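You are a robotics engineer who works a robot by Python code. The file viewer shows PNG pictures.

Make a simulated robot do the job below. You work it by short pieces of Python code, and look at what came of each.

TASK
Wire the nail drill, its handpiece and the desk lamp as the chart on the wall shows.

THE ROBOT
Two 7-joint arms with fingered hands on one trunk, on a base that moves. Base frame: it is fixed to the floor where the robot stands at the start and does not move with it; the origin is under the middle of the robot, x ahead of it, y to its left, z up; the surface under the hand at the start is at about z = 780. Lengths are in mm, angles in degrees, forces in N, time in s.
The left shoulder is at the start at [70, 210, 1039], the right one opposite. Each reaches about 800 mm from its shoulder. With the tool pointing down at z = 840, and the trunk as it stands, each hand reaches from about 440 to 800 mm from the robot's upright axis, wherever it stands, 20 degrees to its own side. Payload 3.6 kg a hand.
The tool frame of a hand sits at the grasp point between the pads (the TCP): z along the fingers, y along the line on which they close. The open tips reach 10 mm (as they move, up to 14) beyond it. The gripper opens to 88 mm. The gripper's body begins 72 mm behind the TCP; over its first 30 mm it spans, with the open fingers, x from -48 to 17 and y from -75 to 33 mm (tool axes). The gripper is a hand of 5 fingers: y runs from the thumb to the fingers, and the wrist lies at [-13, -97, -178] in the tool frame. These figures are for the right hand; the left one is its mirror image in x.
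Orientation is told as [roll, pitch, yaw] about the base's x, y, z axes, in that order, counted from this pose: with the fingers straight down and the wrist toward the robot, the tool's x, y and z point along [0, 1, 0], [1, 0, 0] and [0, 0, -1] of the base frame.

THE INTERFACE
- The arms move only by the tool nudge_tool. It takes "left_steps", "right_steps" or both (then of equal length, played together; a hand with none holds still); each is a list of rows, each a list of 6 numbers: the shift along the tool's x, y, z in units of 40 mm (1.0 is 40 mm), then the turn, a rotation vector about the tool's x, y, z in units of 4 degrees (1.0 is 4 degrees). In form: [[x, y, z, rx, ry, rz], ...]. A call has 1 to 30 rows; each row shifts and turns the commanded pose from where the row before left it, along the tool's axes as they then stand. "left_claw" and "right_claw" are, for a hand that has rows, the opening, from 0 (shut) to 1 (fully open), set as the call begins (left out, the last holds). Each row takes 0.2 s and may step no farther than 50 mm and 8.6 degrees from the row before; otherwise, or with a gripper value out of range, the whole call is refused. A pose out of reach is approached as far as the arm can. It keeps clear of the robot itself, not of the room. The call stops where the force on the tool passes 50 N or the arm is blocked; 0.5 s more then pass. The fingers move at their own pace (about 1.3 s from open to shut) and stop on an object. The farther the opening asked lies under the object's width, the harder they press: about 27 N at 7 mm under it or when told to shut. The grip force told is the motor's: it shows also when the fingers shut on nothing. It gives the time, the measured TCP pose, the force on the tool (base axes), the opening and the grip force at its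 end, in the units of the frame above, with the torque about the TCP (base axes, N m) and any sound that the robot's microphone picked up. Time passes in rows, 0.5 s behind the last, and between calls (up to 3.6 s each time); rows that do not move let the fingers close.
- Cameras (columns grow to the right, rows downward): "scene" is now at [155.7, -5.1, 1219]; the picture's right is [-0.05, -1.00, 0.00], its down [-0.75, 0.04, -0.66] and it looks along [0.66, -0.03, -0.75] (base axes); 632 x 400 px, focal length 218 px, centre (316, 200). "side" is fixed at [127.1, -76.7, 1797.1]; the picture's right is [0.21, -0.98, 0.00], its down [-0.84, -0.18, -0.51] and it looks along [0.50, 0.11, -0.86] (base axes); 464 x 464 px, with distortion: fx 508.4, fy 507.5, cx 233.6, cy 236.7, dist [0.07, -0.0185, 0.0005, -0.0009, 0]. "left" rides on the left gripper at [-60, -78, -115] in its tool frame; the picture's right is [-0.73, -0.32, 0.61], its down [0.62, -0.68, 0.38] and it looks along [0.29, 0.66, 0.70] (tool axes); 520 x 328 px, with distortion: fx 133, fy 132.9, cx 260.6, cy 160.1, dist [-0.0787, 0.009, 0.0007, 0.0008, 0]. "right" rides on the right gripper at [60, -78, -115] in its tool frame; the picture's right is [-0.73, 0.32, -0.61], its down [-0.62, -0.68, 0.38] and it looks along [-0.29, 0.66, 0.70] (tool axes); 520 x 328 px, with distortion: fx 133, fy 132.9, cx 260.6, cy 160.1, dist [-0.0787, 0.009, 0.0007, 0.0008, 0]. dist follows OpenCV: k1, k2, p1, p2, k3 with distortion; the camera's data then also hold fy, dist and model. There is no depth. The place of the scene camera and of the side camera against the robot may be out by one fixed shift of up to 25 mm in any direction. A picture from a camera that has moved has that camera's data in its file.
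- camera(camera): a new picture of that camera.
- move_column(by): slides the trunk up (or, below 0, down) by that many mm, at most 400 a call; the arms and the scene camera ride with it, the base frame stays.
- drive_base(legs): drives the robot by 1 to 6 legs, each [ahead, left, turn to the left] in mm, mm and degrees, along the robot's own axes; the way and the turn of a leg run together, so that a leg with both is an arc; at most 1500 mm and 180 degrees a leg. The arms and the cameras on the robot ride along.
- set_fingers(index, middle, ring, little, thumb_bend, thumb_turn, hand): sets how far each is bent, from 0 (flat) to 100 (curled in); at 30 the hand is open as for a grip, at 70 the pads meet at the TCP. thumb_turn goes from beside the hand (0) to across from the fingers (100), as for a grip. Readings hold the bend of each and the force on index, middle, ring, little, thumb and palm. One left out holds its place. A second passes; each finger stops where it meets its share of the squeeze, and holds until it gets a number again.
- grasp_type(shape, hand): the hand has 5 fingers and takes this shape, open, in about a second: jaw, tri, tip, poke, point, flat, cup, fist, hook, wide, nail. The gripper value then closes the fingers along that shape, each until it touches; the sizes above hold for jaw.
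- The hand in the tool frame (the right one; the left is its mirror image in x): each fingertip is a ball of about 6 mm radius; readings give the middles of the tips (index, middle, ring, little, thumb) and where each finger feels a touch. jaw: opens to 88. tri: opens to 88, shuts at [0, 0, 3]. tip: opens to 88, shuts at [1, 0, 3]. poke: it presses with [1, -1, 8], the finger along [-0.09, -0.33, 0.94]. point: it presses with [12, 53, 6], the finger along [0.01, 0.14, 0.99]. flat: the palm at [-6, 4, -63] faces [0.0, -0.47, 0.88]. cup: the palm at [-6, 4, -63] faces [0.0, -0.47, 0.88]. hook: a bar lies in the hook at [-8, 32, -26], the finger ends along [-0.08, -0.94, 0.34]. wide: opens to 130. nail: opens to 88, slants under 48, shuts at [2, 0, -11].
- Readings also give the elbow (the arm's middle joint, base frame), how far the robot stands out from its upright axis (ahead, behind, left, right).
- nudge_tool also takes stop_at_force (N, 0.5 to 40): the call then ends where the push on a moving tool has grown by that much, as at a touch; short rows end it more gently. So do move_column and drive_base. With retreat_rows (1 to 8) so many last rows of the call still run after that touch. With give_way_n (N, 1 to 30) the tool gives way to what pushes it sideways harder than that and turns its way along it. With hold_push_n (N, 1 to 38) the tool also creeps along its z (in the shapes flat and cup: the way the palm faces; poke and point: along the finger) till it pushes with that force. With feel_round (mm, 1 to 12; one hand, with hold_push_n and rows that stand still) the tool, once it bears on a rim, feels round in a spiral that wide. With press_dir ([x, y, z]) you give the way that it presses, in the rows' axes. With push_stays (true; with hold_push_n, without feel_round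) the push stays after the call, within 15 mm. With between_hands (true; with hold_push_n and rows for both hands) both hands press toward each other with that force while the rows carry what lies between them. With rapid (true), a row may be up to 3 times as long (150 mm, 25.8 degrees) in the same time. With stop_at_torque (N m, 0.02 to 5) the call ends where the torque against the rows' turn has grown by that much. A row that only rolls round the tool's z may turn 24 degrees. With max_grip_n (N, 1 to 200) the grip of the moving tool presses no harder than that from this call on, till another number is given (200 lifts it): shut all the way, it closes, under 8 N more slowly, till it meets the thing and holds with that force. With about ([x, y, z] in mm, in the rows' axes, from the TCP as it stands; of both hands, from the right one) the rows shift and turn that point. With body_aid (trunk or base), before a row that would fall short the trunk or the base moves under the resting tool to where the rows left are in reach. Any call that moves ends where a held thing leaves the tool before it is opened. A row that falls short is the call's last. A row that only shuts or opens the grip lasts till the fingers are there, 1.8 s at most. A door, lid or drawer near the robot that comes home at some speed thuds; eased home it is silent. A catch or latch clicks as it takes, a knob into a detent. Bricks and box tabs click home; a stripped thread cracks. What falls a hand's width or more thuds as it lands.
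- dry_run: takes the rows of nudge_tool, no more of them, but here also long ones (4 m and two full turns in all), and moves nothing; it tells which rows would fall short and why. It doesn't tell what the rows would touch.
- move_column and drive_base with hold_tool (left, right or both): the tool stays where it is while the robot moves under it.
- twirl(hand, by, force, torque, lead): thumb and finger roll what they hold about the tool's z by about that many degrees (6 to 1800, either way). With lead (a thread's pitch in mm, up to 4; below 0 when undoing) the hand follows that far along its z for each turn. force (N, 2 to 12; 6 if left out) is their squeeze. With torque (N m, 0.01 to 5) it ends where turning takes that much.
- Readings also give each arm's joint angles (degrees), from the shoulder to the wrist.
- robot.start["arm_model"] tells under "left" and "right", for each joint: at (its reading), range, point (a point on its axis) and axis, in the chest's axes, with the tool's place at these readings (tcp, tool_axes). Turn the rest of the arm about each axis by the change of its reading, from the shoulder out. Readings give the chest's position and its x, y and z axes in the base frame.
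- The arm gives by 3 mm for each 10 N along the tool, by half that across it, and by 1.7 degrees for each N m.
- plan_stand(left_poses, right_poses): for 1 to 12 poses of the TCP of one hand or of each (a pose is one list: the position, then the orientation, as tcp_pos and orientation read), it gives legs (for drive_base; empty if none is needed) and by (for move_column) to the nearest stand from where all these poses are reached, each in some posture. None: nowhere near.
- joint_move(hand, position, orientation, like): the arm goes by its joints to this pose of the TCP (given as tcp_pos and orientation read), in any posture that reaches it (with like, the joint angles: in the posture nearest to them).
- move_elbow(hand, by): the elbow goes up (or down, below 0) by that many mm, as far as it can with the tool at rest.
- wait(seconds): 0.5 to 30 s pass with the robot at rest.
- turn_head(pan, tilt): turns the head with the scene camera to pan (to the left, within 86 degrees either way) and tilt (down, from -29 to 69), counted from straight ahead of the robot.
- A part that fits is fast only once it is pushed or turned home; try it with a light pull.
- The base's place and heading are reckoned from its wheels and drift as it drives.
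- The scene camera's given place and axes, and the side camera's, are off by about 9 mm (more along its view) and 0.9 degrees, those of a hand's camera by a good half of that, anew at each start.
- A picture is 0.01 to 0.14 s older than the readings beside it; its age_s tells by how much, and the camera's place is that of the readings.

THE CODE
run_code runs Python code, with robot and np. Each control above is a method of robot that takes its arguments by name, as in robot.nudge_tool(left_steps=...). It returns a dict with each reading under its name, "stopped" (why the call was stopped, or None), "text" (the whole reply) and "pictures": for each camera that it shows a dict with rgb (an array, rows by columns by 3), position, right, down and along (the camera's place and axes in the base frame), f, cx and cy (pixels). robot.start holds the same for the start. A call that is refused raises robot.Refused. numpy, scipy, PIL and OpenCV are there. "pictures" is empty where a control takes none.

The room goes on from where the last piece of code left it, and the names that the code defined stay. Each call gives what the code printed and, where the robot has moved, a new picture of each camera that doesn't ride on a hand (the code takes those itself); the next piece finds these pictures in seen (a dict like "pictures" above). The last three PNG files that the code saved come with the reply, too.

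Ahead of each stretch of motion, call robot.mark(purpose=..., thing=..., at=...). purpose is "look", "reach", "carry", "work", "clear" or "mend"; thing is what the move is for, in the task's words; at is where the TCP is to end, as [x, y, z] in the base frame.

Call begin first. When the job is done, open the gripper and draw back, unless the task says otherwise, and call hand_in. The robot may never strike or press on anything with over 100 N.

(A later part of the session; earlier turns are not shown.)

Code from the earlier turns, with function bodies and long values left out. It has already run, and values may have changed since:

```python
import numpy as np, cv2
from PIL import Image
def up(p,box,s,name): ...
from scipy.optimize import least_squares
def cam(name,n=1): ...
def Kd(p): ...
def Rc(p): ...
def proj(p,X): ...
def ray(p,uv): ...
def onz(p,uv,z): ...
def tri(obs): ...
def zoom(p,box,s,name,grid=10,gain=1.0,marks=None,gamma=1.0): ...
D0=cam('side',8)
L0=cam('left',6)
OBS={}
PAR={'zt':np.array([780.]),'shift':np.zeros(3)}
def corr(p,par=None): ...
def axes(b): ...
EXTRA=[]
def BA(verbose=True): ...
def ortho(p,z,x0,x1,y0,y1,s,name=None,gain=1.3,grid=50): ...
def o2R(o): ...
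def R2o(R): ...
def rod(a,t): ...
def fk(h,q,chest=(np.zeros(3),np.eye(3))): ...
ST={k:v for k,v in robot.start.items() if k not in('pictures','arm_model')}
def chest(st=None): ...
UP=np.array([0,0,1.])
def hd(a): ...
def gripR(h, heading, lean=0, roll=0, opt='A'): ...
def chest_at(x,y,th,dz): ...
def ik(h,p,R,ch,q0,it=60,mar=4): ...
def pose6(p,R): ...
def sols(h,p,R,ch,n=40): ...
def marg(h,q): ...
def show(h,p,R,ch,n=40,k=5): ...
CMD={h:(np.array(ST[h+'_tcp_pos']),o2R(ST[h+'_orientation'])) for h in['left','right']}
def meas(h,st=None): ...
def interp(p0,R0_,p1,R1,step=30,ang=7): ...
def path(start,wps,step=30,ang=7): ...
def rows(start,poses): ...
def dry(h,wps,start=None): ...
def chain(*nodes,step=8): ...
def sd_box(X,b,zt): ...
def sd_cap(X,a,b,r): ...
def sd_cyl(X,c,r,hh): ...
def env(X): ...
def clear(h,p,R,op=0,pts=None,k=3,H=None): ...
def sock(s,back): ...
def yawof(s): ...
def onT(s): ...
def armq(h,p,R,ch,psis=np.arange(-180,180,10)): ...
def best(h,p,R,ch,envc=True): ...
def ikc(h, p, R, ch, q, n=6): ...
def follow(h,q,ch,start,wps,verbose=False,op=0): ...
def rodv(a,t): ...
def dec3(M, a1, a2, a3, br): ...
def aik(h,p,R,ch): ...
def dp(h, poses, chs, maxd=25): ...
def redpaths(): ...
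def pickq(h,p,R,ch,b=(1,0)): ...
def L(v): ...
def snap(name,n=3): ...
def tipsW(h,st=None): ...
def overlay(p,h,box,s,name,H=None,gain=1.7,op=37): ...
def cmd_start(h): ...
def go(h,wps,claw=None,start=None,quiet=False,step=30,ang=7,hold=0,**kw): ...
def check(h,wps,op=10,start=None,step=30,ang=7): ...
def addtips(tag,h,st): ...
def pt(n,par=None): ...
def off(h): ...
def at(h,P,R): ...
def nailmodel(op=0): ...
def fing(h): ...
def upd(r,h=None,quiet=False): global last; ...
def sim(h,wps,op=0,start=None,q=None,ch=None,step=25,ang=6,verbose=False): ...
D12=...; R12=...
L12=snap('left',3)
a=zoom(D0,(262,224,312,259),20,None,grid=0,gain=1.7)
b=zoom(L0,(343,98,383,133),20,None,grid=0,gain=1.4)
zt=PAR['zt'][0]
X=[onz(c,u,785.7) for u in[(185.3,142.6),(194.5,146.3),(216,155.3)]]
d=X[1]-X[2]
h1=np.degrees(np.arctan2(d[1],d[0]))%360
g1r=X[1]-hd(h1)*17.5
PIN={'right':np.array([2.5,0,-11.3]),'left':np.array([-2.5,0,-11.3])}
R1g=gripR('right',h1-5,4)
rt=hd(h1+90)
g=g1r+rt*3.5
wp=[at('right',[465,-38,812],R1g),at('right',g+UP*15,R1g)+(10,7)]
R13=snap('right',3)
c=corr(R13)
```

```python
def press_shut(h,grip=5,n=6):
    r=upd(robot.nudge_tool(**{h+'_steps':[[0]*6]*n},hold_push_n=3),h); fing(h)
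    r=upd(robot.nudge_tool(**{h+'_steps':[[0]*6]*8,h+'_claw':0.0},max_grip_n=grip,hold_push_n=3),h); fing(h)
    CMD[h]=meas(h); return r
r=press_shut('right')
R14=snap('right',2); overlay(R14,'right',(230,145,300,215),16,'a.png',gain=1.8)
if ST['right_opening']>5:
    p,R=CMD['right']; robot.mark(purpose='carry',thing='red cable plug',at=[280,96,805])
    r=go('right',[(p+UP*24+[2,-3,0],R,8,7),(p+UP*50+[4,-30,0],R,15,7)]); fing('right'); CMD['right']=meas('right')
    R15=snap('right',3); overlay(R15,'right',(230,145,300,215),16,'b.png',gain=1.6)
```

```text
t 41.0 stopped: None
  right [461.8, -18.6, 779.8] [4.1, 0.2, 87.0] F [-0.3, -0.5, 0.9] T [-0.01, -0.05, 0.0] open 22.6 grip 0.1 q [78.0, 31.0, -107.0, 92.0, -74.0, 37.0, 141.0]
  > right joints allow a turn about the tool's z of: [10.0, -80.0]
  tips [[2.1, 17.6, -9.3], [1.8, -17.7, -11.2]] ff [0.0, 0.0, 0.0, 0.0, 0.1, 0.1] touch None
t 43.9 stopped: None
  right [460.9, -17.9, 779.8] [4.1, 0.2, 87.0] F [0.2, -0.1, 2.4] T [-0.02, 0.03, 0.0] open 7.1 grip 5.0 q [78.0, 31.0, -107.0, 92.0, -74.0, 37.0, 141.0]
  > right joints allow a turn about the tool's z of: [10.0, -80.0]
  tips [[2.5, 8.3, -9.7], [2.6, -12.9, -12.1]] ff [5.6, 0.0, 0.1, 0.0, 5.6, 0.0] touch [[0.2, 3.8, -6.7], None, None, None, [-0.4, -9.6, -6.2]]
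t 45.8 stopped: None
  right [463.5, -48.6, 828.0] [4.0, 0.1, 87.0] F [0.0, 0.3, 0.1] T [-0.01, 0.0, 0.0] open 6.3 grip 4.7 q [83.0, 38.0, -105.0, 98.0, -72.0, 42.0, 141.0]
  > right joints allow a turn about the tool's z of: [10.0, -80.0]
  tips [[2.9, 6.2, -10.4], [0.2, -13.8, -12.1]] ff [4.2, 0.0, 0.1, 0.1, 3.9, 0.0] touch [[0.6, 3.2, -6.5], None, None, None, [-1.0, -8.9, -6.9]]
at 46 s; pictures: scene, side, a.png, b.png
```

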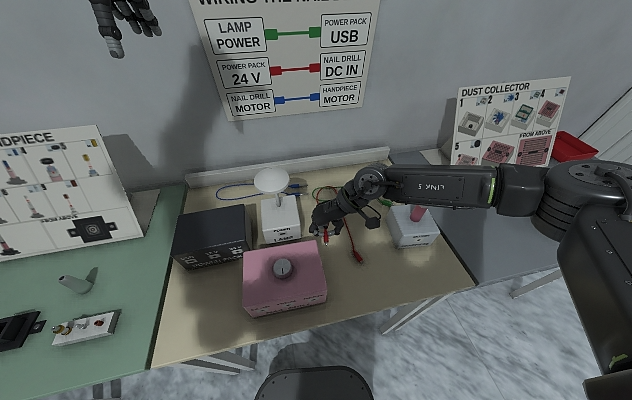

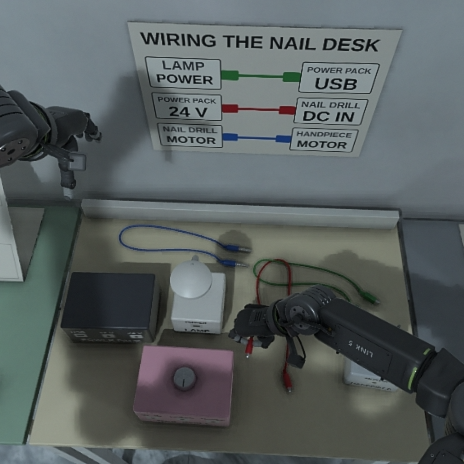

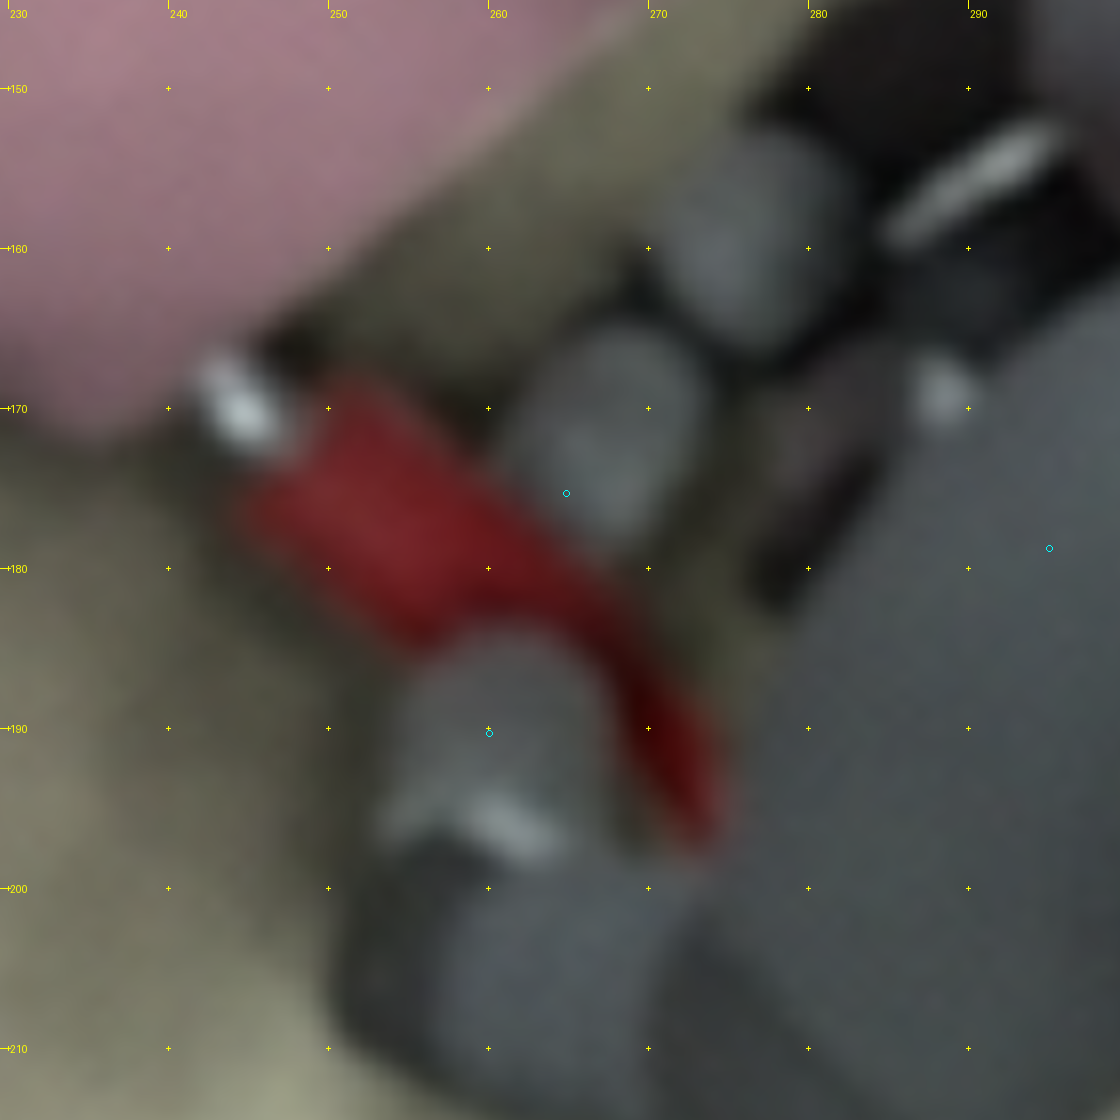

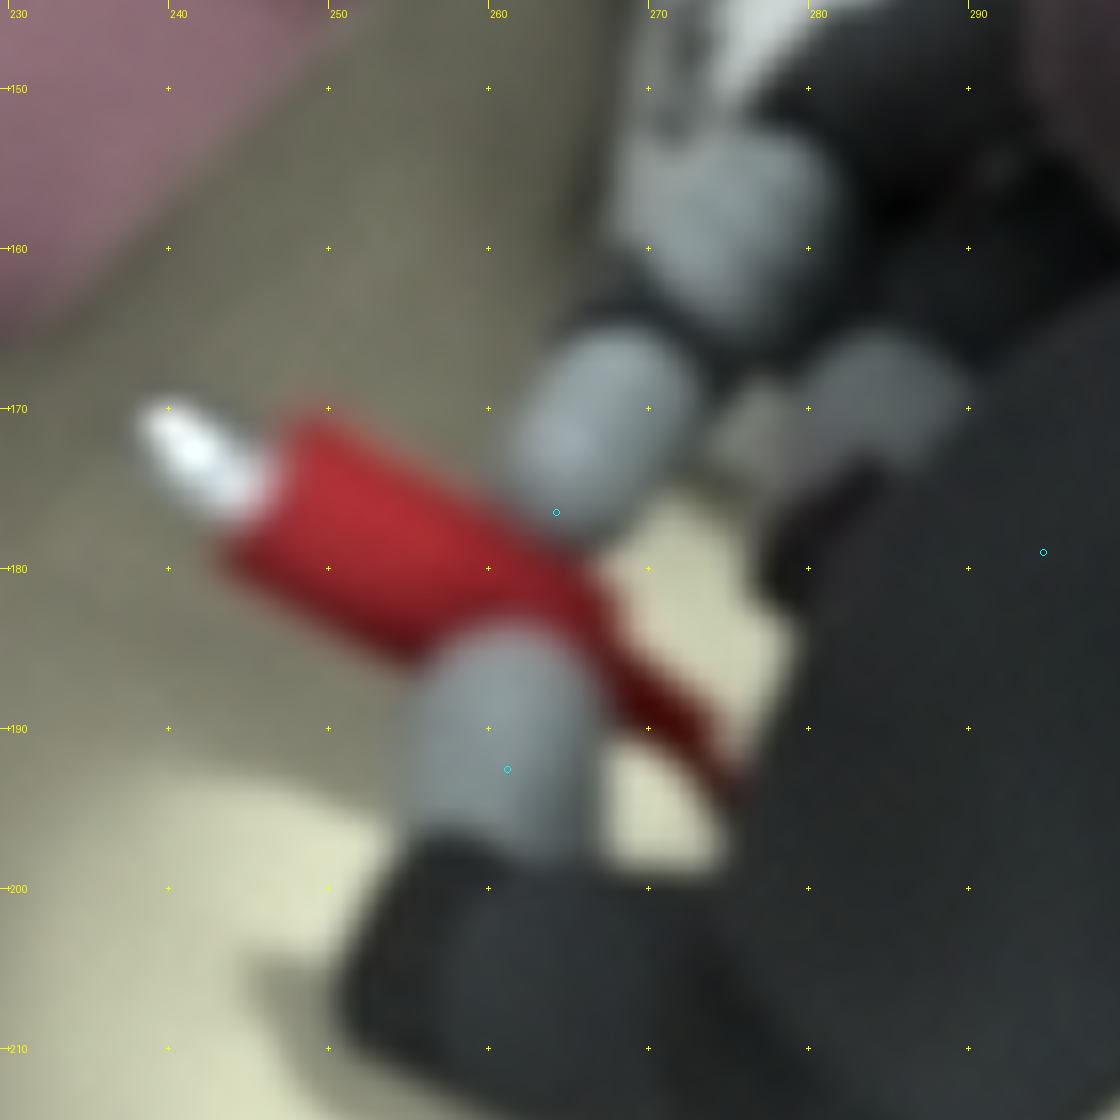

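```python
p,R=CMD['right']; robot.mark(purpose='mend',thing='red cable plug',at=[463,-52,775])
pd=np.array([463,-52,780.5])
r=go('right',[(pd+UP*8,R,16,7),(pd,R,4,7)]); fing('right')
r=go('right',[(pd-UP*0.5,R)],claw=19/88,hold=2); fing('right')
r=go('right',[(pd-UP*9,R,1.5,7)],stop_at_force=3); fing('right')
R16=snap('right',2); overlay(R16,'right',(230,145,300,215),16,'a.png',gain=1.6)
```

```text
t 47.3 stopped: None
  right [464.6, -50.5, 782.3] [4.1, 0.2, 87.0] F [-0.6, -0.3, 1.1] T [0.03, 0.01, -0.02] open 6.2 grip 4.5 q [77.0, 36.0, -106.0, 93.0, -72.0, 39.0, 136.0]
  > right joints allow a turn about the tool's z of: [10.0, -80.0]
  tips [[2.9, 6.2, -10.4], [2.9, -12.4, -11.1]] ff [4.3, 0.0, 0.0, 0.0, 4.3, 0.0] touch [[2.0, 2.8, -8.1], None, None, None, [0.3, -9.7, -6.0]]
t 49.0 stopped: None
  right [464.6, -51.6, 780.4] [4.1, 0.2, 87.0] F [0.1, 0.2, 0.9] T [0.0, 0.02, -0.01] open 19.2 grip 0.1 q [77.0, 36.0, -106.0, 93.0, -72.0, 39.0, 136.0]
  > right joints allow a turn about the tool's z of: [10.0, -80.0]
  tips [[1.9, 16.8, -10.4], [2.4, -17.5, -11.6]] ff [0.0, 0.0, 0.1, 0.0, 0.0, 0.0] touch None
t 50.9 stopped: stopped in row 6 (right hand): the force on the tool changed by as much as was asked; the commanded pose now lies on the row's line, as far along as the tool got
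  right [465.4, -51.8, 774.9] [4.1, 0.2, 87.0] F [-0.8, 0.1, 0.5] T [0.02, 0.0, -0.02] open 19.3 grip 0.1 q [76.0, 36.0, -106.0, 92.0, -72.0, 39.0, 135.0]
  > right joints allow a turn about the tool's z of: [10.0, -80.0]
  > stopped in row 6 (right hand): the force on the tool changed by as much as was asked; the commanded pose now lies on the row's line, as far along as the tool got
  tips [[1.4, 14.9, -9.1], [2.3, -16.1, -11.1]] ff [0.4, 0.0, 0.0, 0.0, 0.1, 0.0] touch [[5.6, 11.7, -4.3], None, None, None, None]
at 51 s; pictures: scene, side, a.png
```

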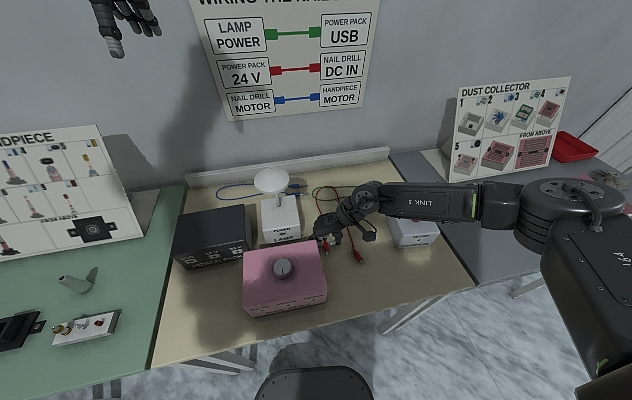

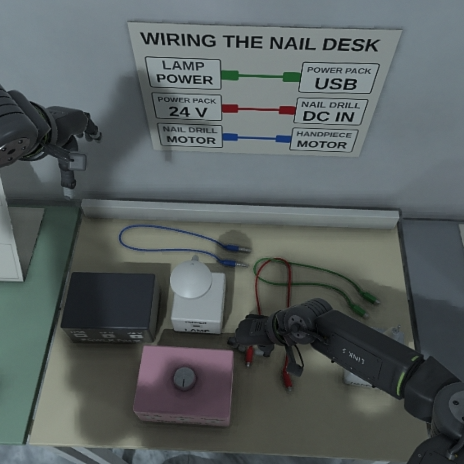

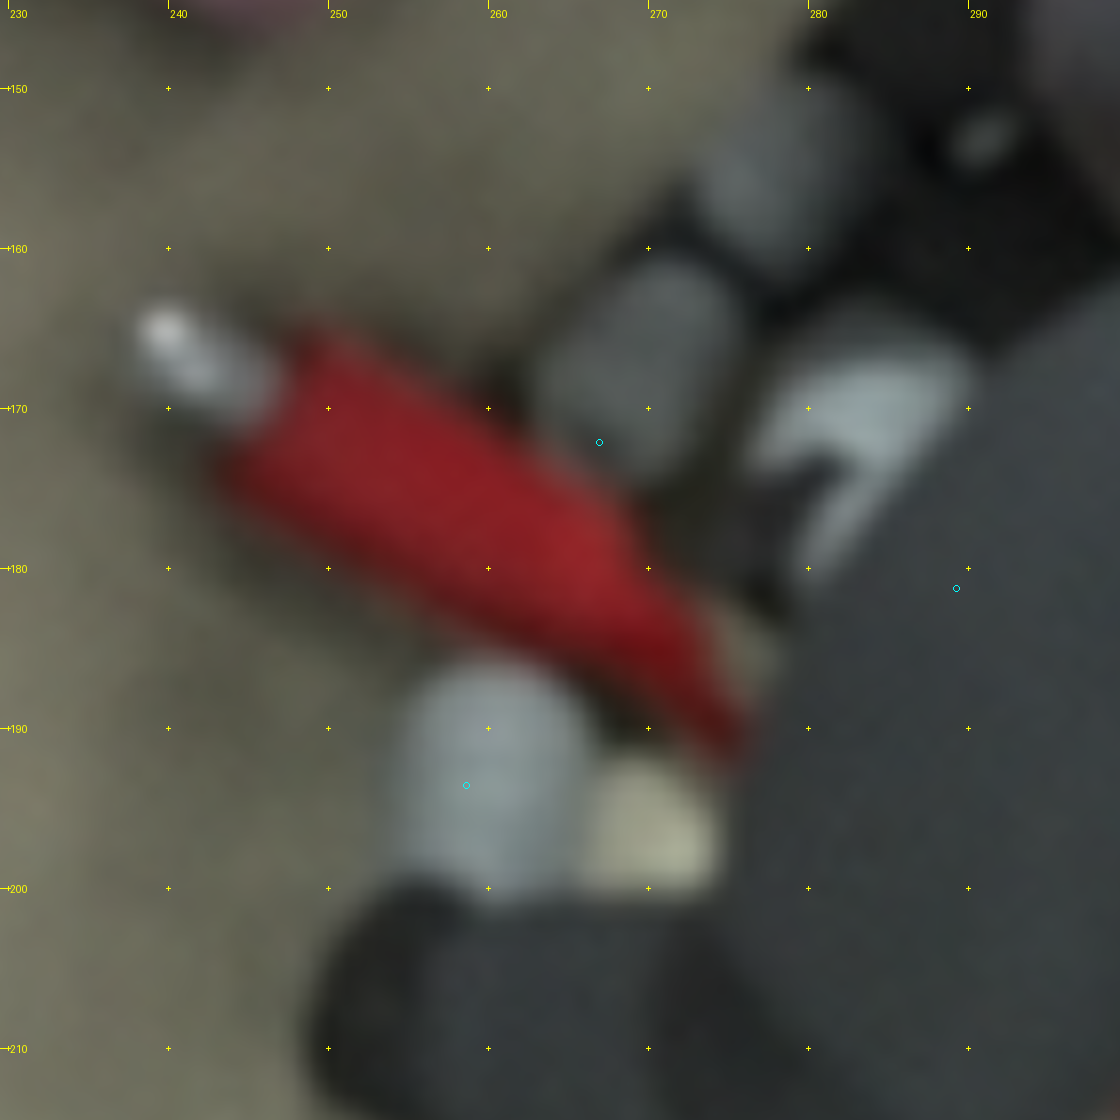

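```python
def inhand(pic,h,uv,z):
    # point in the tool frame, on the plane z_tool=z
    c=corr(pic); p,R=meas(h,pic['st']); o=R.T@(c['position']-p); v=R.T@ray(c,uv); return o+v*(z-o[2])/v[2]
p,R=meas('right')
Xt=[R.T@(onz(corr(R16),u,785.6)-p) for u in[(238.3,165),(246.5,170),(266.5,181)]]; print(np.round(Xt,1))
d=Xt[1][0]-2.5-17.5; print('shift',d)
r=upd(robot.nudge_tool(right_steps=[[float(np.clip(d,0,4))/40,0,0,0,0,0]]+[[0]*6]*4,hold_push_n=3),'right'); fing('right')
r=upd(robot.nudge_tool(right_steps=[[0]*6]*8,right_claw=0.0,max_grip_n=5,hold_push_n=3),'right'); fing('right'); CMD['right']=meas('right')
R17=snap('right',2); overlay(R17,'right',(230,145,300,215),16,'a.png',gain=1.8)
```

```text
[[ 35.   -1.9  -8.2]
 [ 24.9  -0.9  -8.9]
 [ -1.3   2.9 -10.8]]
shift 4.866763309935266
t 52.1 stopped: None
  right [459.9, -51.1, 775.9] [4.1, 0.1, 87.0] F [1.8, 0.6, 3.9] T [0.05, 0.01, -0.03] open 19.3 grip 0.0 q [76.0, 36.0, -106.0, 93.0, -73.0, 38.0, 136.0]
  > right joints allow a turn about the tool's z of: [10.0, -80.0]
  tips [[2.3, 14.5, -11.1], [1.9, -15.9, -11.6]] ff [3.3, 0.0, 0.1, 0.1, 0.2, 0.0] touch [[5.7, 11.3, -5.3], None, None, None, None]
t 53.9 stopped: None
  right [459.4, -51.2, 775.7] [4.1, 0.2, 87.1] F [-1.6, -0.1, 4.1] T [0.01, 0.03, 0.02] open 9.2 grip 4.6 q [76.0, 36.0, -106.0, 93.0, -73.0, 38.0, 136.0]
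  > right joints allow a turn about the tool's z of: [10.0, -80.0]
  tips [[2.9, 8.9, -10.8], [2.6, -11.8, -11.4]] ff [6.8, 0.0, 0.0, 0.0, 5.7, 0.0] touch [[3.1, 7.3, -8.7], None, None, None, [2.3, -7.9, -10.2]]
at 54 s; pictures: scene, side, a.png
```

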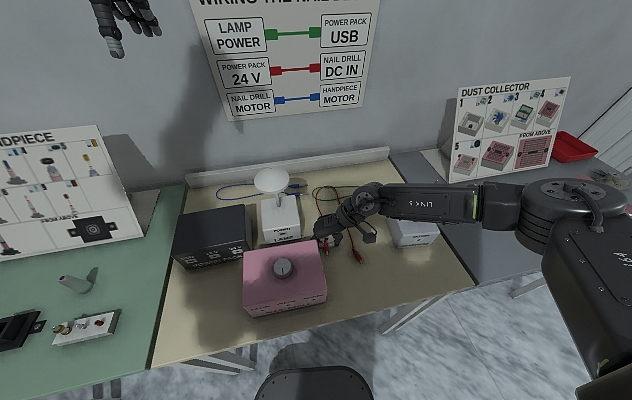

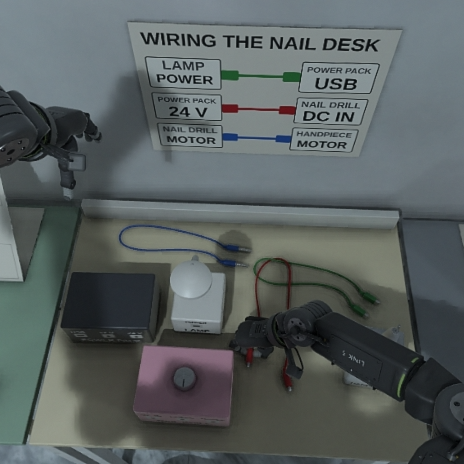

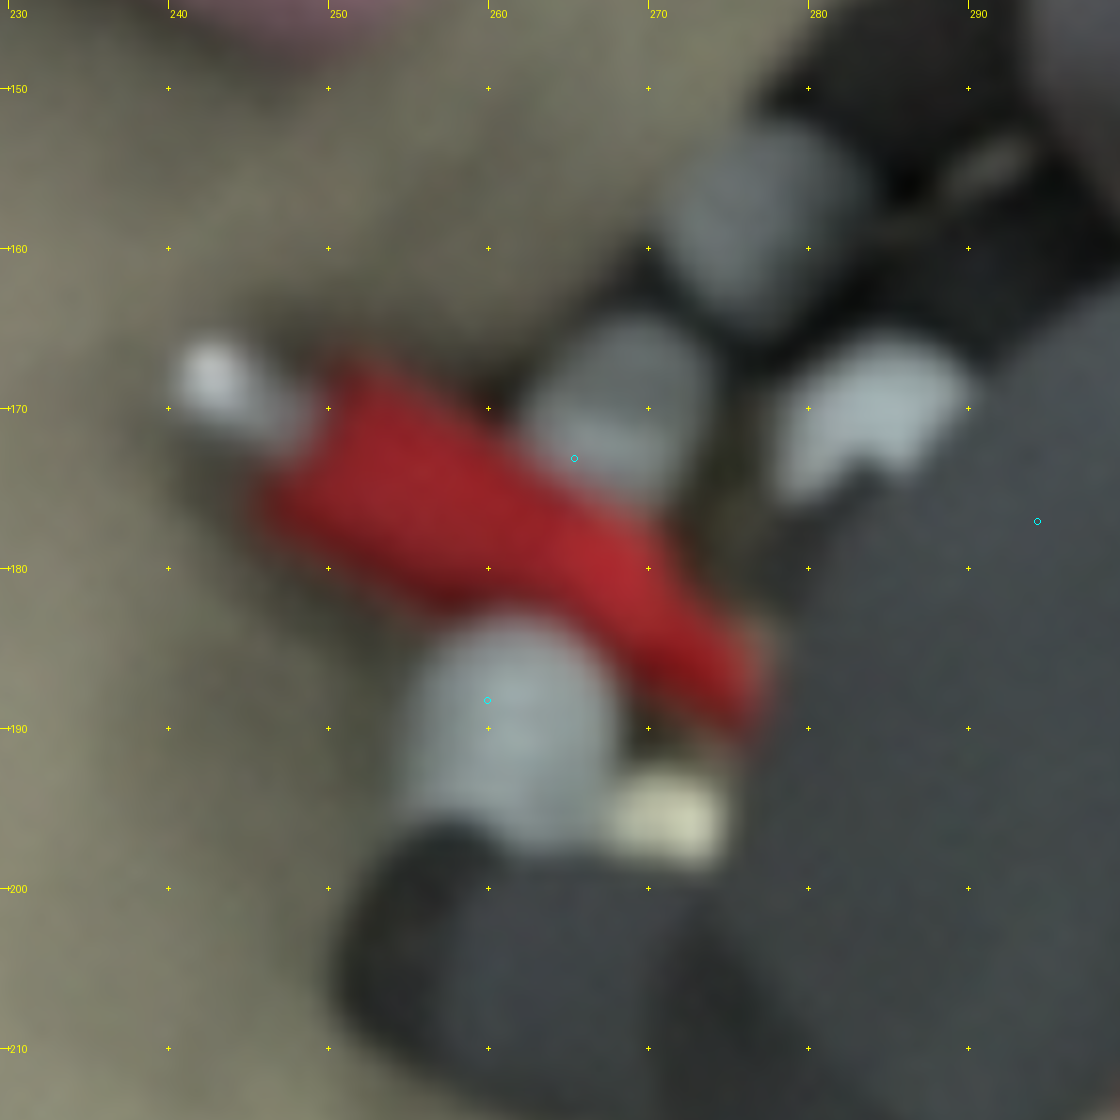

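```python
p,R=CMD['right']; robot.mark(purpose='carry',thing='red cable plug',at=[280,96,805])
r=go('right',[(p+UP*24,R,6,7)],claw=0.0,max_grip_n=12); fing('right'); CMD['right']=meas('right')
R18=snap('right',3); S18=snap('scene',4); D18=snap('side',4)
overlay(R18,'right',(230,145,300,215),16,'a.png',gain=1.8)
u=proj(corr(S18),meas('right')[0])[0].astype(int); overlay(S18,'right',(u[0]-25,u[1]-25,u[0]+25,u[1]+20),22,'b.png',gain=1.6)
u=proj(corr(D18),meas('right')[0])[0].astype(int); overlay(D18,'right',(u[0]-25,u[1]-20,u[0]+25,u[1]+25),22,'c.png',gain=1.8)
```

```text
t 55.3 stopped: None
  right [460.0, -50.9, 798.4] [4.0, 0.3, 87.1] F [-0.2, -0.2, 0.3] T [-0.02, 0.03, -0.02] open 7.9 grip 11.8 q [79.0, 37.0, -106.0, 96.0, -73.0, 40.0, 138.0]
  > right joints allow a turn about the tool's z of: [10.0, -80.0]
  tips [[2.9, 8.9, -10.8], [1.9, -11.1, -12.4]] ff [10.6, 0.0, 0.0, 0.1, 10.7, 0.0] touch [[1.6, 5.9, -10.8], None, None, None, [3.1, -7.2, -12.3]]
at 55 s; pictures: scene, side, a.png, b.png, c.png
```

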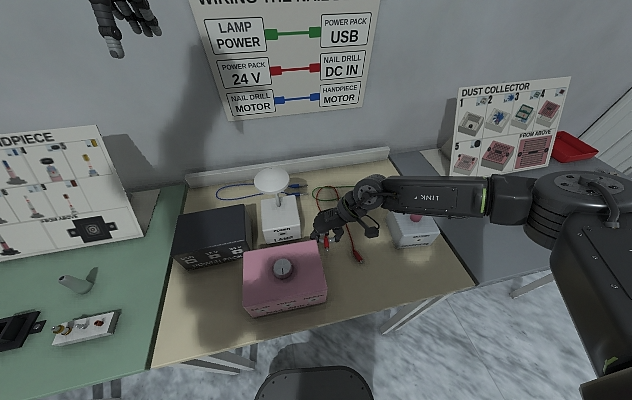

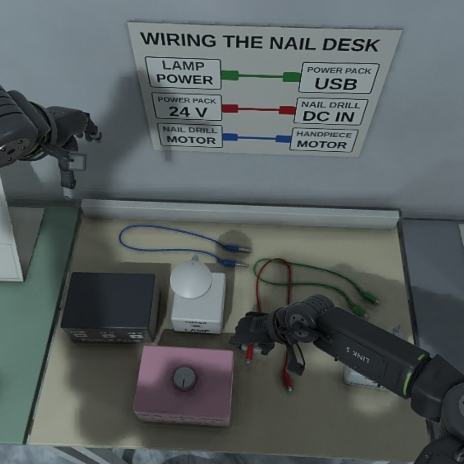

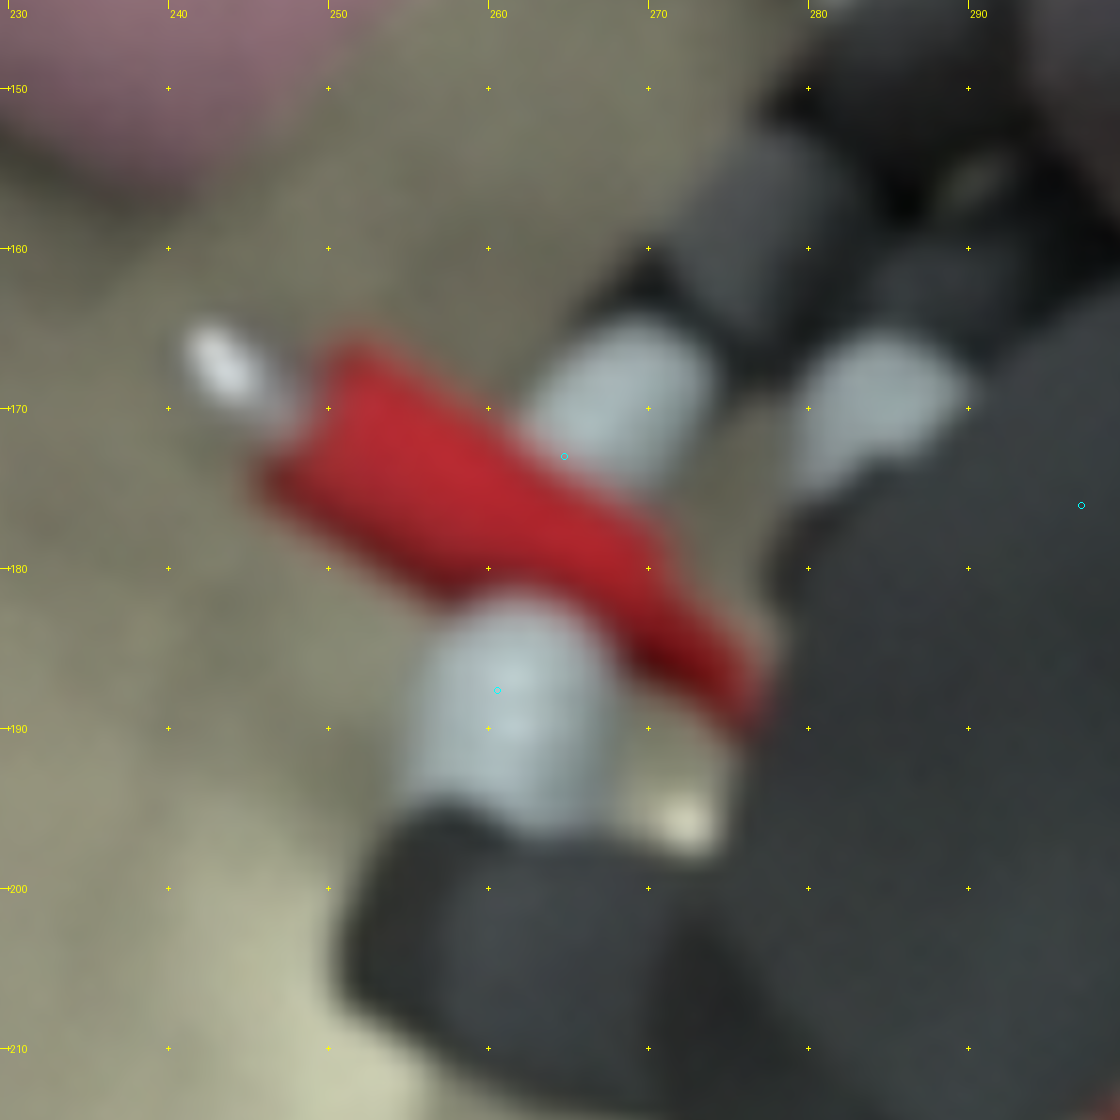

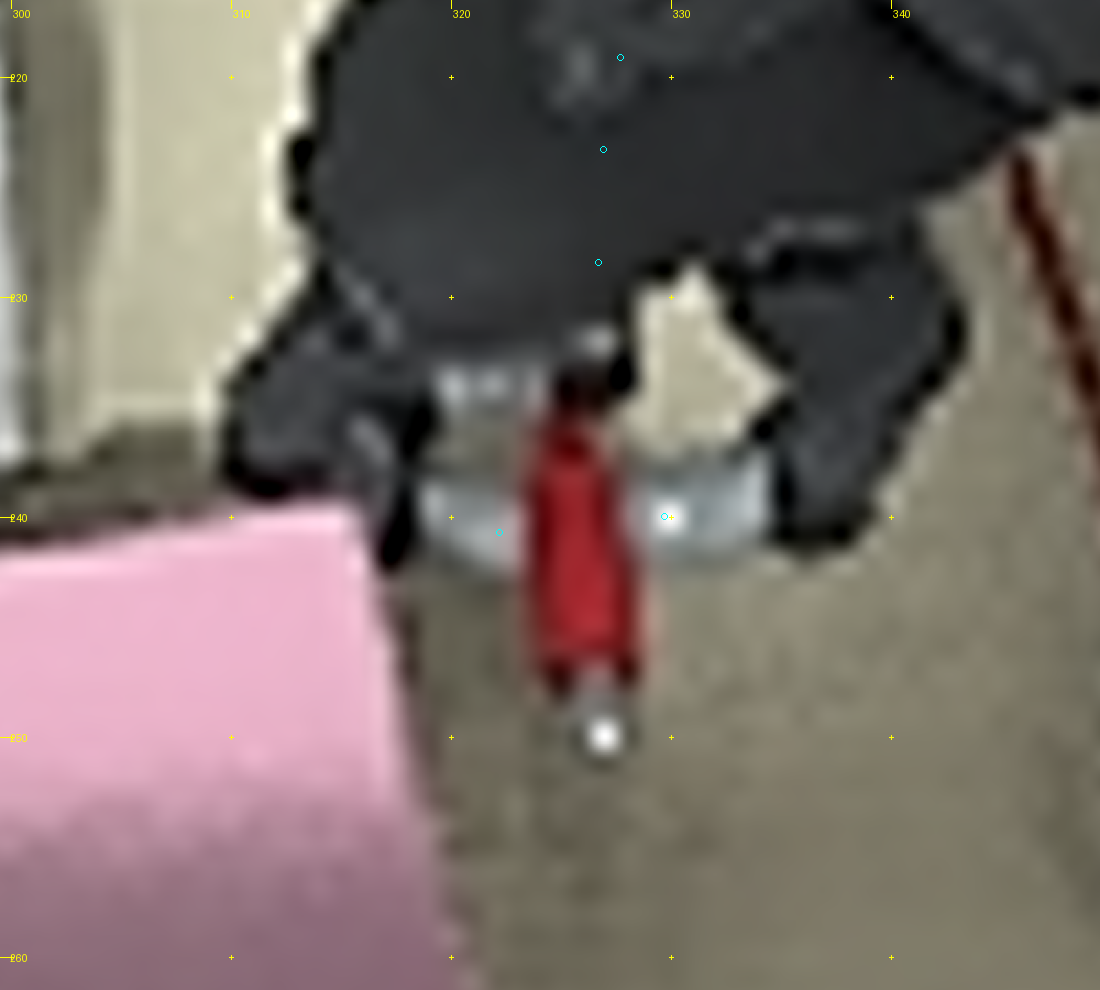

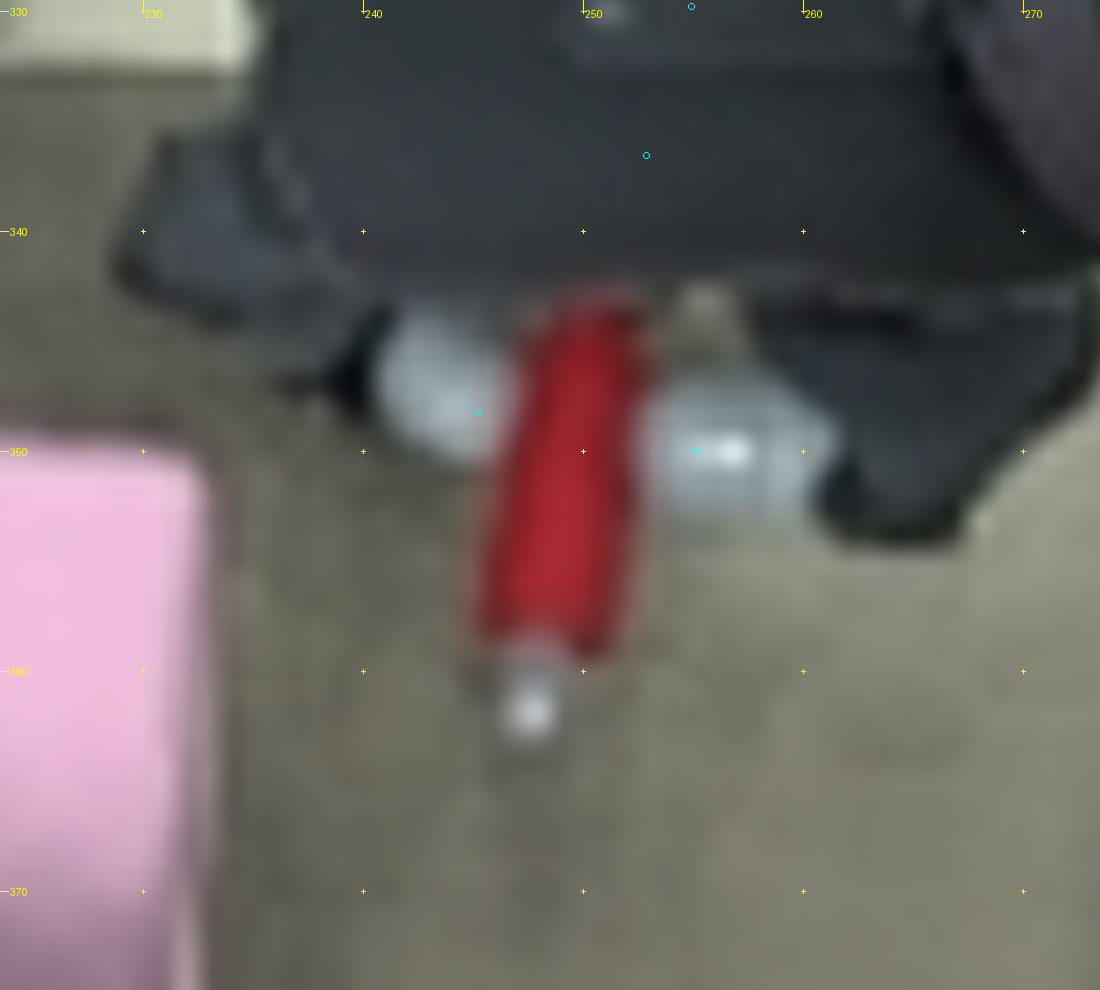

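```python
def fitplug(h,obs,lens,prior=None,pic0=None,sg=None):
    # obs: list of (pic,{index:uv}); lens: distances of marked points ahead of the body's front; pose in the tool frame
    def mk(x):
        a=np.array([np.cos(x[3])*np.cos(x[4]),np.sin(x[3])*np.cos(x[4]),np.sin(x[4])])*[1 if h=='right' else -1,1,1]; return x[:3],a
    def f(x):
        F,a=mk(x); r=[]
        for k,(pic,ob) in enumerate(obs):
            p,R=meas(h,pic['st']); c=corr(pic)
            sh=x[5+2*k:7+2*k]; r.append(sh/(0.4 if pic['name']==h else 0.6))
            for i,uv in ob.items(): r.append((proj(c,p+R@(F+a*lens[i]))[0]+sh-uv)/0.35)
        t=(PIN[h][0]-F[0])/a[0]; r.append(((F+a*t)[1:]-[-1,-11.4])/0.8)
        if prior is not None: r.append([(np.degrees(x[4])-prior[0])/prior[1]])
        return np.concatenate(r)
    s=least_squares(f,np.r_[20*(1 if h=='right' else -1),0,-11,0,0,np.zeros(2*len(obs))]); F,a=mk(s.x); sd=np.sqrt(np.diag(np.linalg.pinv(s.jac.T@s.jac)))
    print('front',F.round(1),'yaw(+y),pitch(+z)',np.degrees(s.x[3:5]).round(1),'+-',np.degrees(sd[3:5]).round(1),'res',np.abs(s.fun).max().round(1),'tip',(F+a*lens[0]).round(1)); return F,a
LR=[10,0,-25.3]
F1,a1=fitplug('right',[(R18,{0:(241.2,165.3),1:(248.8,170.3),2:(268.5,181.3)}),(S18,{0:(327,250.6),1:(326.3,246.5),2:(325.4,237.5)}),(D18,{0:(247.6,363.3),1:(248.2,358.3),2:(250,345.7)})],LR)
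def plugpose(h,F,a,front,heading,roll,pitch=0):
    # TCP pose that puts the body's front at 'front' with its axis along heading
    s=1 if h=='right' else -1
    zt_=np.array([0,0,1.])-a*a[2]; zt_/=np.linalg.norm(zt_); Tt=np.array([a,zt_,np.cross(a,zt_)]).T
    A=hd(heading)*np.cos(np.radians(pitch))+UP*np.sin(np.radians(pitch)); dn=-UP+A*A[2]; dn/=np.linalg.norm(dn)
    R=rod(A,np.radians(roll)*s)@np.array([A,dn,np.cross(A,dn)]).T@Tt.T
    return np.array(front,float)-R@F,R
for roll in(15,25,35):
    P_=plugpose('right',F1,a1,pt('drill:dc'),8.4,roll); print(roll,P_[0].round(1),R2o(P_[1]).round(1),clear('right',*P_,k=2))
```

```text
front [ 20.9  -1.5 -10. ] yaw(+y),pitch(+z) [-5.1  6.5] +- [1.  1.6] res 1.4 tip [30.8 -2.4 -8.9]
15 [274.9 100.6 803.2] [  5.1  15.5 -86.9] [(10, 'drill', 'index'), (52, 'knob', 'index')]
25 [274.6 102.6 804. ] [  4.1  25.5 -87.2] [(10, 'drill', 'index'), (51, 'knob', 'palm')]
35 [274.4 104.4 805.1] [  2.9  35.4 -87.8] [(10, 'drill', 'index'), (51, 'knob', 'palm')]
at 55 s; pictures: none, as the robot has not moved
```

```python
def pp(front,heading,roll,h='right'): return plugpose(h,F1,a1,front,heading,roll)
c0=chest(); A=[CMD['right']]+path(CMD['right'],[pp([430,-85,860],190,10),pp([415,-125,895],222,30)],30,7)
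def losblock(c,ch,q,p,R,target):
    pts=fk('right',q,ch)[2]; G=np.vstack([np.c_[np.array(v)[:,:3]@R.T+p,np.array(v)[:,3]] for v in nailmodel().values()]+[np.array(chain(np.r_[pts[5],38],np.r_[pts[3],50],step=20))])
    return round((sd_cap(G[:,:3],c,target,0)-G[:,3]).min())
for bx,by,th in[(-130,40,0),(-130,100,0),(-170,100,0),(-130,160,0),(-130,-40,0)]:
    c1=chest_at(bx,by,th,100); pe,Re=A[-1]; e=(c1[0]+c1[1]@(pe-c0[0]),c1[1]@Re); o=[]
    for roll in(10,25,37,50):
        Bp=path(e,[pp([262,-30,895],290,37),pp([255,70,880],345,37),pp(sock('drill:dc',45)+UP*15,8.4,roll),pp(sock('drill:dc',14),8.4,roll)],30,7)
        v,qs=dp('right',A+Bp,[c0]*len(A)+[c1]*len(Bp)); cam_=corr(S18)['position']+[bx,by,0]
        o.append((roll,round(v),None if qs is None else losblock(cam_,c1,qs[-1],*Bp[-1],pt('drill:dc'))))
    print((bx,by,th),o)
```

```text
(-130, 40, 0) [(10, 6, -14), (25, 17, -16), (37, 20, -16), (50, 20, 1)]
(-130, 100, 0) [(10, 13, -14), (25, 15, -24), (37, 15, -3), (50, 15, 4)]
(-170, 100, 0) [(10, 11, -11), (25, 17, -16), (37, 19, -3), (50, 19, 1)]
(-130, 160, 0) [(10, 10, -15), (25, 11, -15), (37, 11, 4), (50, 10, 7)]
(-130, -40, 0) [(10, -4, -10), (25, 8, -13), (37, 16, -20), (50, 17, -7)]
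at 55 s; pictures: none, as the robot has not moved
```

```python
robot.mark(purpose='carry',thing='red cable plug',at=[275,104,806])
wp=[pp([432,-80,860],188,8),pp([415,-125,895],222,30)]
sim('right',wp)
r=go('right',wp,step=25,ang=6); fing('right')
if not r['stopped']:
    r=upd(robot.drive_base(legs=[[-130,50,0]])); print(r['robot x, y, heading']); fing('right')
    CMD['right']=meas('right'); CMD['left']=meas('left')
    R19=snap('right',3); S19=snap('scene',5); D19=snap('side',3)
    overlay(R19,'right',(230,145,300,215),16,'a.png',gain=1.6)
    zoom(S19,(190,150,440,300),6,'b.png',gain=1.4)
    ortho(corr(D19),784,200,830,-380,200,2.3,'c.png',gain=1.6)
```

```text
sim clearance (17, 'drill', 'index', [455.0, -70.0, 831.0]) margin (11, [99.0, 33.0, -112.0, 108.0, -80.0, 70.0, 127.0]) end [  99.   33. -112.  108.  -80.   70.  127.]
t 57.9 stopped: None
  right [433.2, -116.8, 883.2] [3.5, 30.4, 126.0] F [0.0, -0.1, 0.9] T [0.0, -0.01, 0.0] open 7.8 grip 12.0 q [100.0, 33.0, -113.0, 108.0, -80.0, 69.0, 127.0]
  > right joints allow a turn about the tool's z of: [30.0, -70.0]
  tips [[2.9, 8.9, -10.8], [1.9, -11.1, -12.4]] ff [10.5, 0.0, 0.0, 0.0, 10.4, 0.1] touch [[2.3, 5.4, -11.2], None, None, None, [2.4, -6.7, -12.1]]
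t 59.9 stopped: None
  left [398.3, 259.4, 1239.6] [0.0, 0.1, 0.0] F [-0.4, -0.2, -0.1] T [0.03, 0.0, 0.0] open 87.4 grip 0.1 q [-22.0, 143.0, 44.0, 94.0, 115.0, -65.0, 41.0]
  right [301.3, -66.6, 883.5] [3.6, 30.3, 125.8] F [0.5, 0.0, 0.0] T [0.01, 0.02, 0.0] open 7.5 grip 11.8 q [100.0, 33.0, -113.0, 108.0, -80.0, 69.0, 127.0]
[-135.3, 55.0, -0.2]
  tips [[7.9, 7.0, -11.2], [2.6, -12.8, -10.8]] ff [10.6, 0.1, 0.0, 0.0, 10.6, 0.0] touch [[6.8, 4.7, -11.1], None, None, None, [3.1, -8.1, -12.1]]
at 60 s; pictures: scene, side, a.png, b.png, c.png
```

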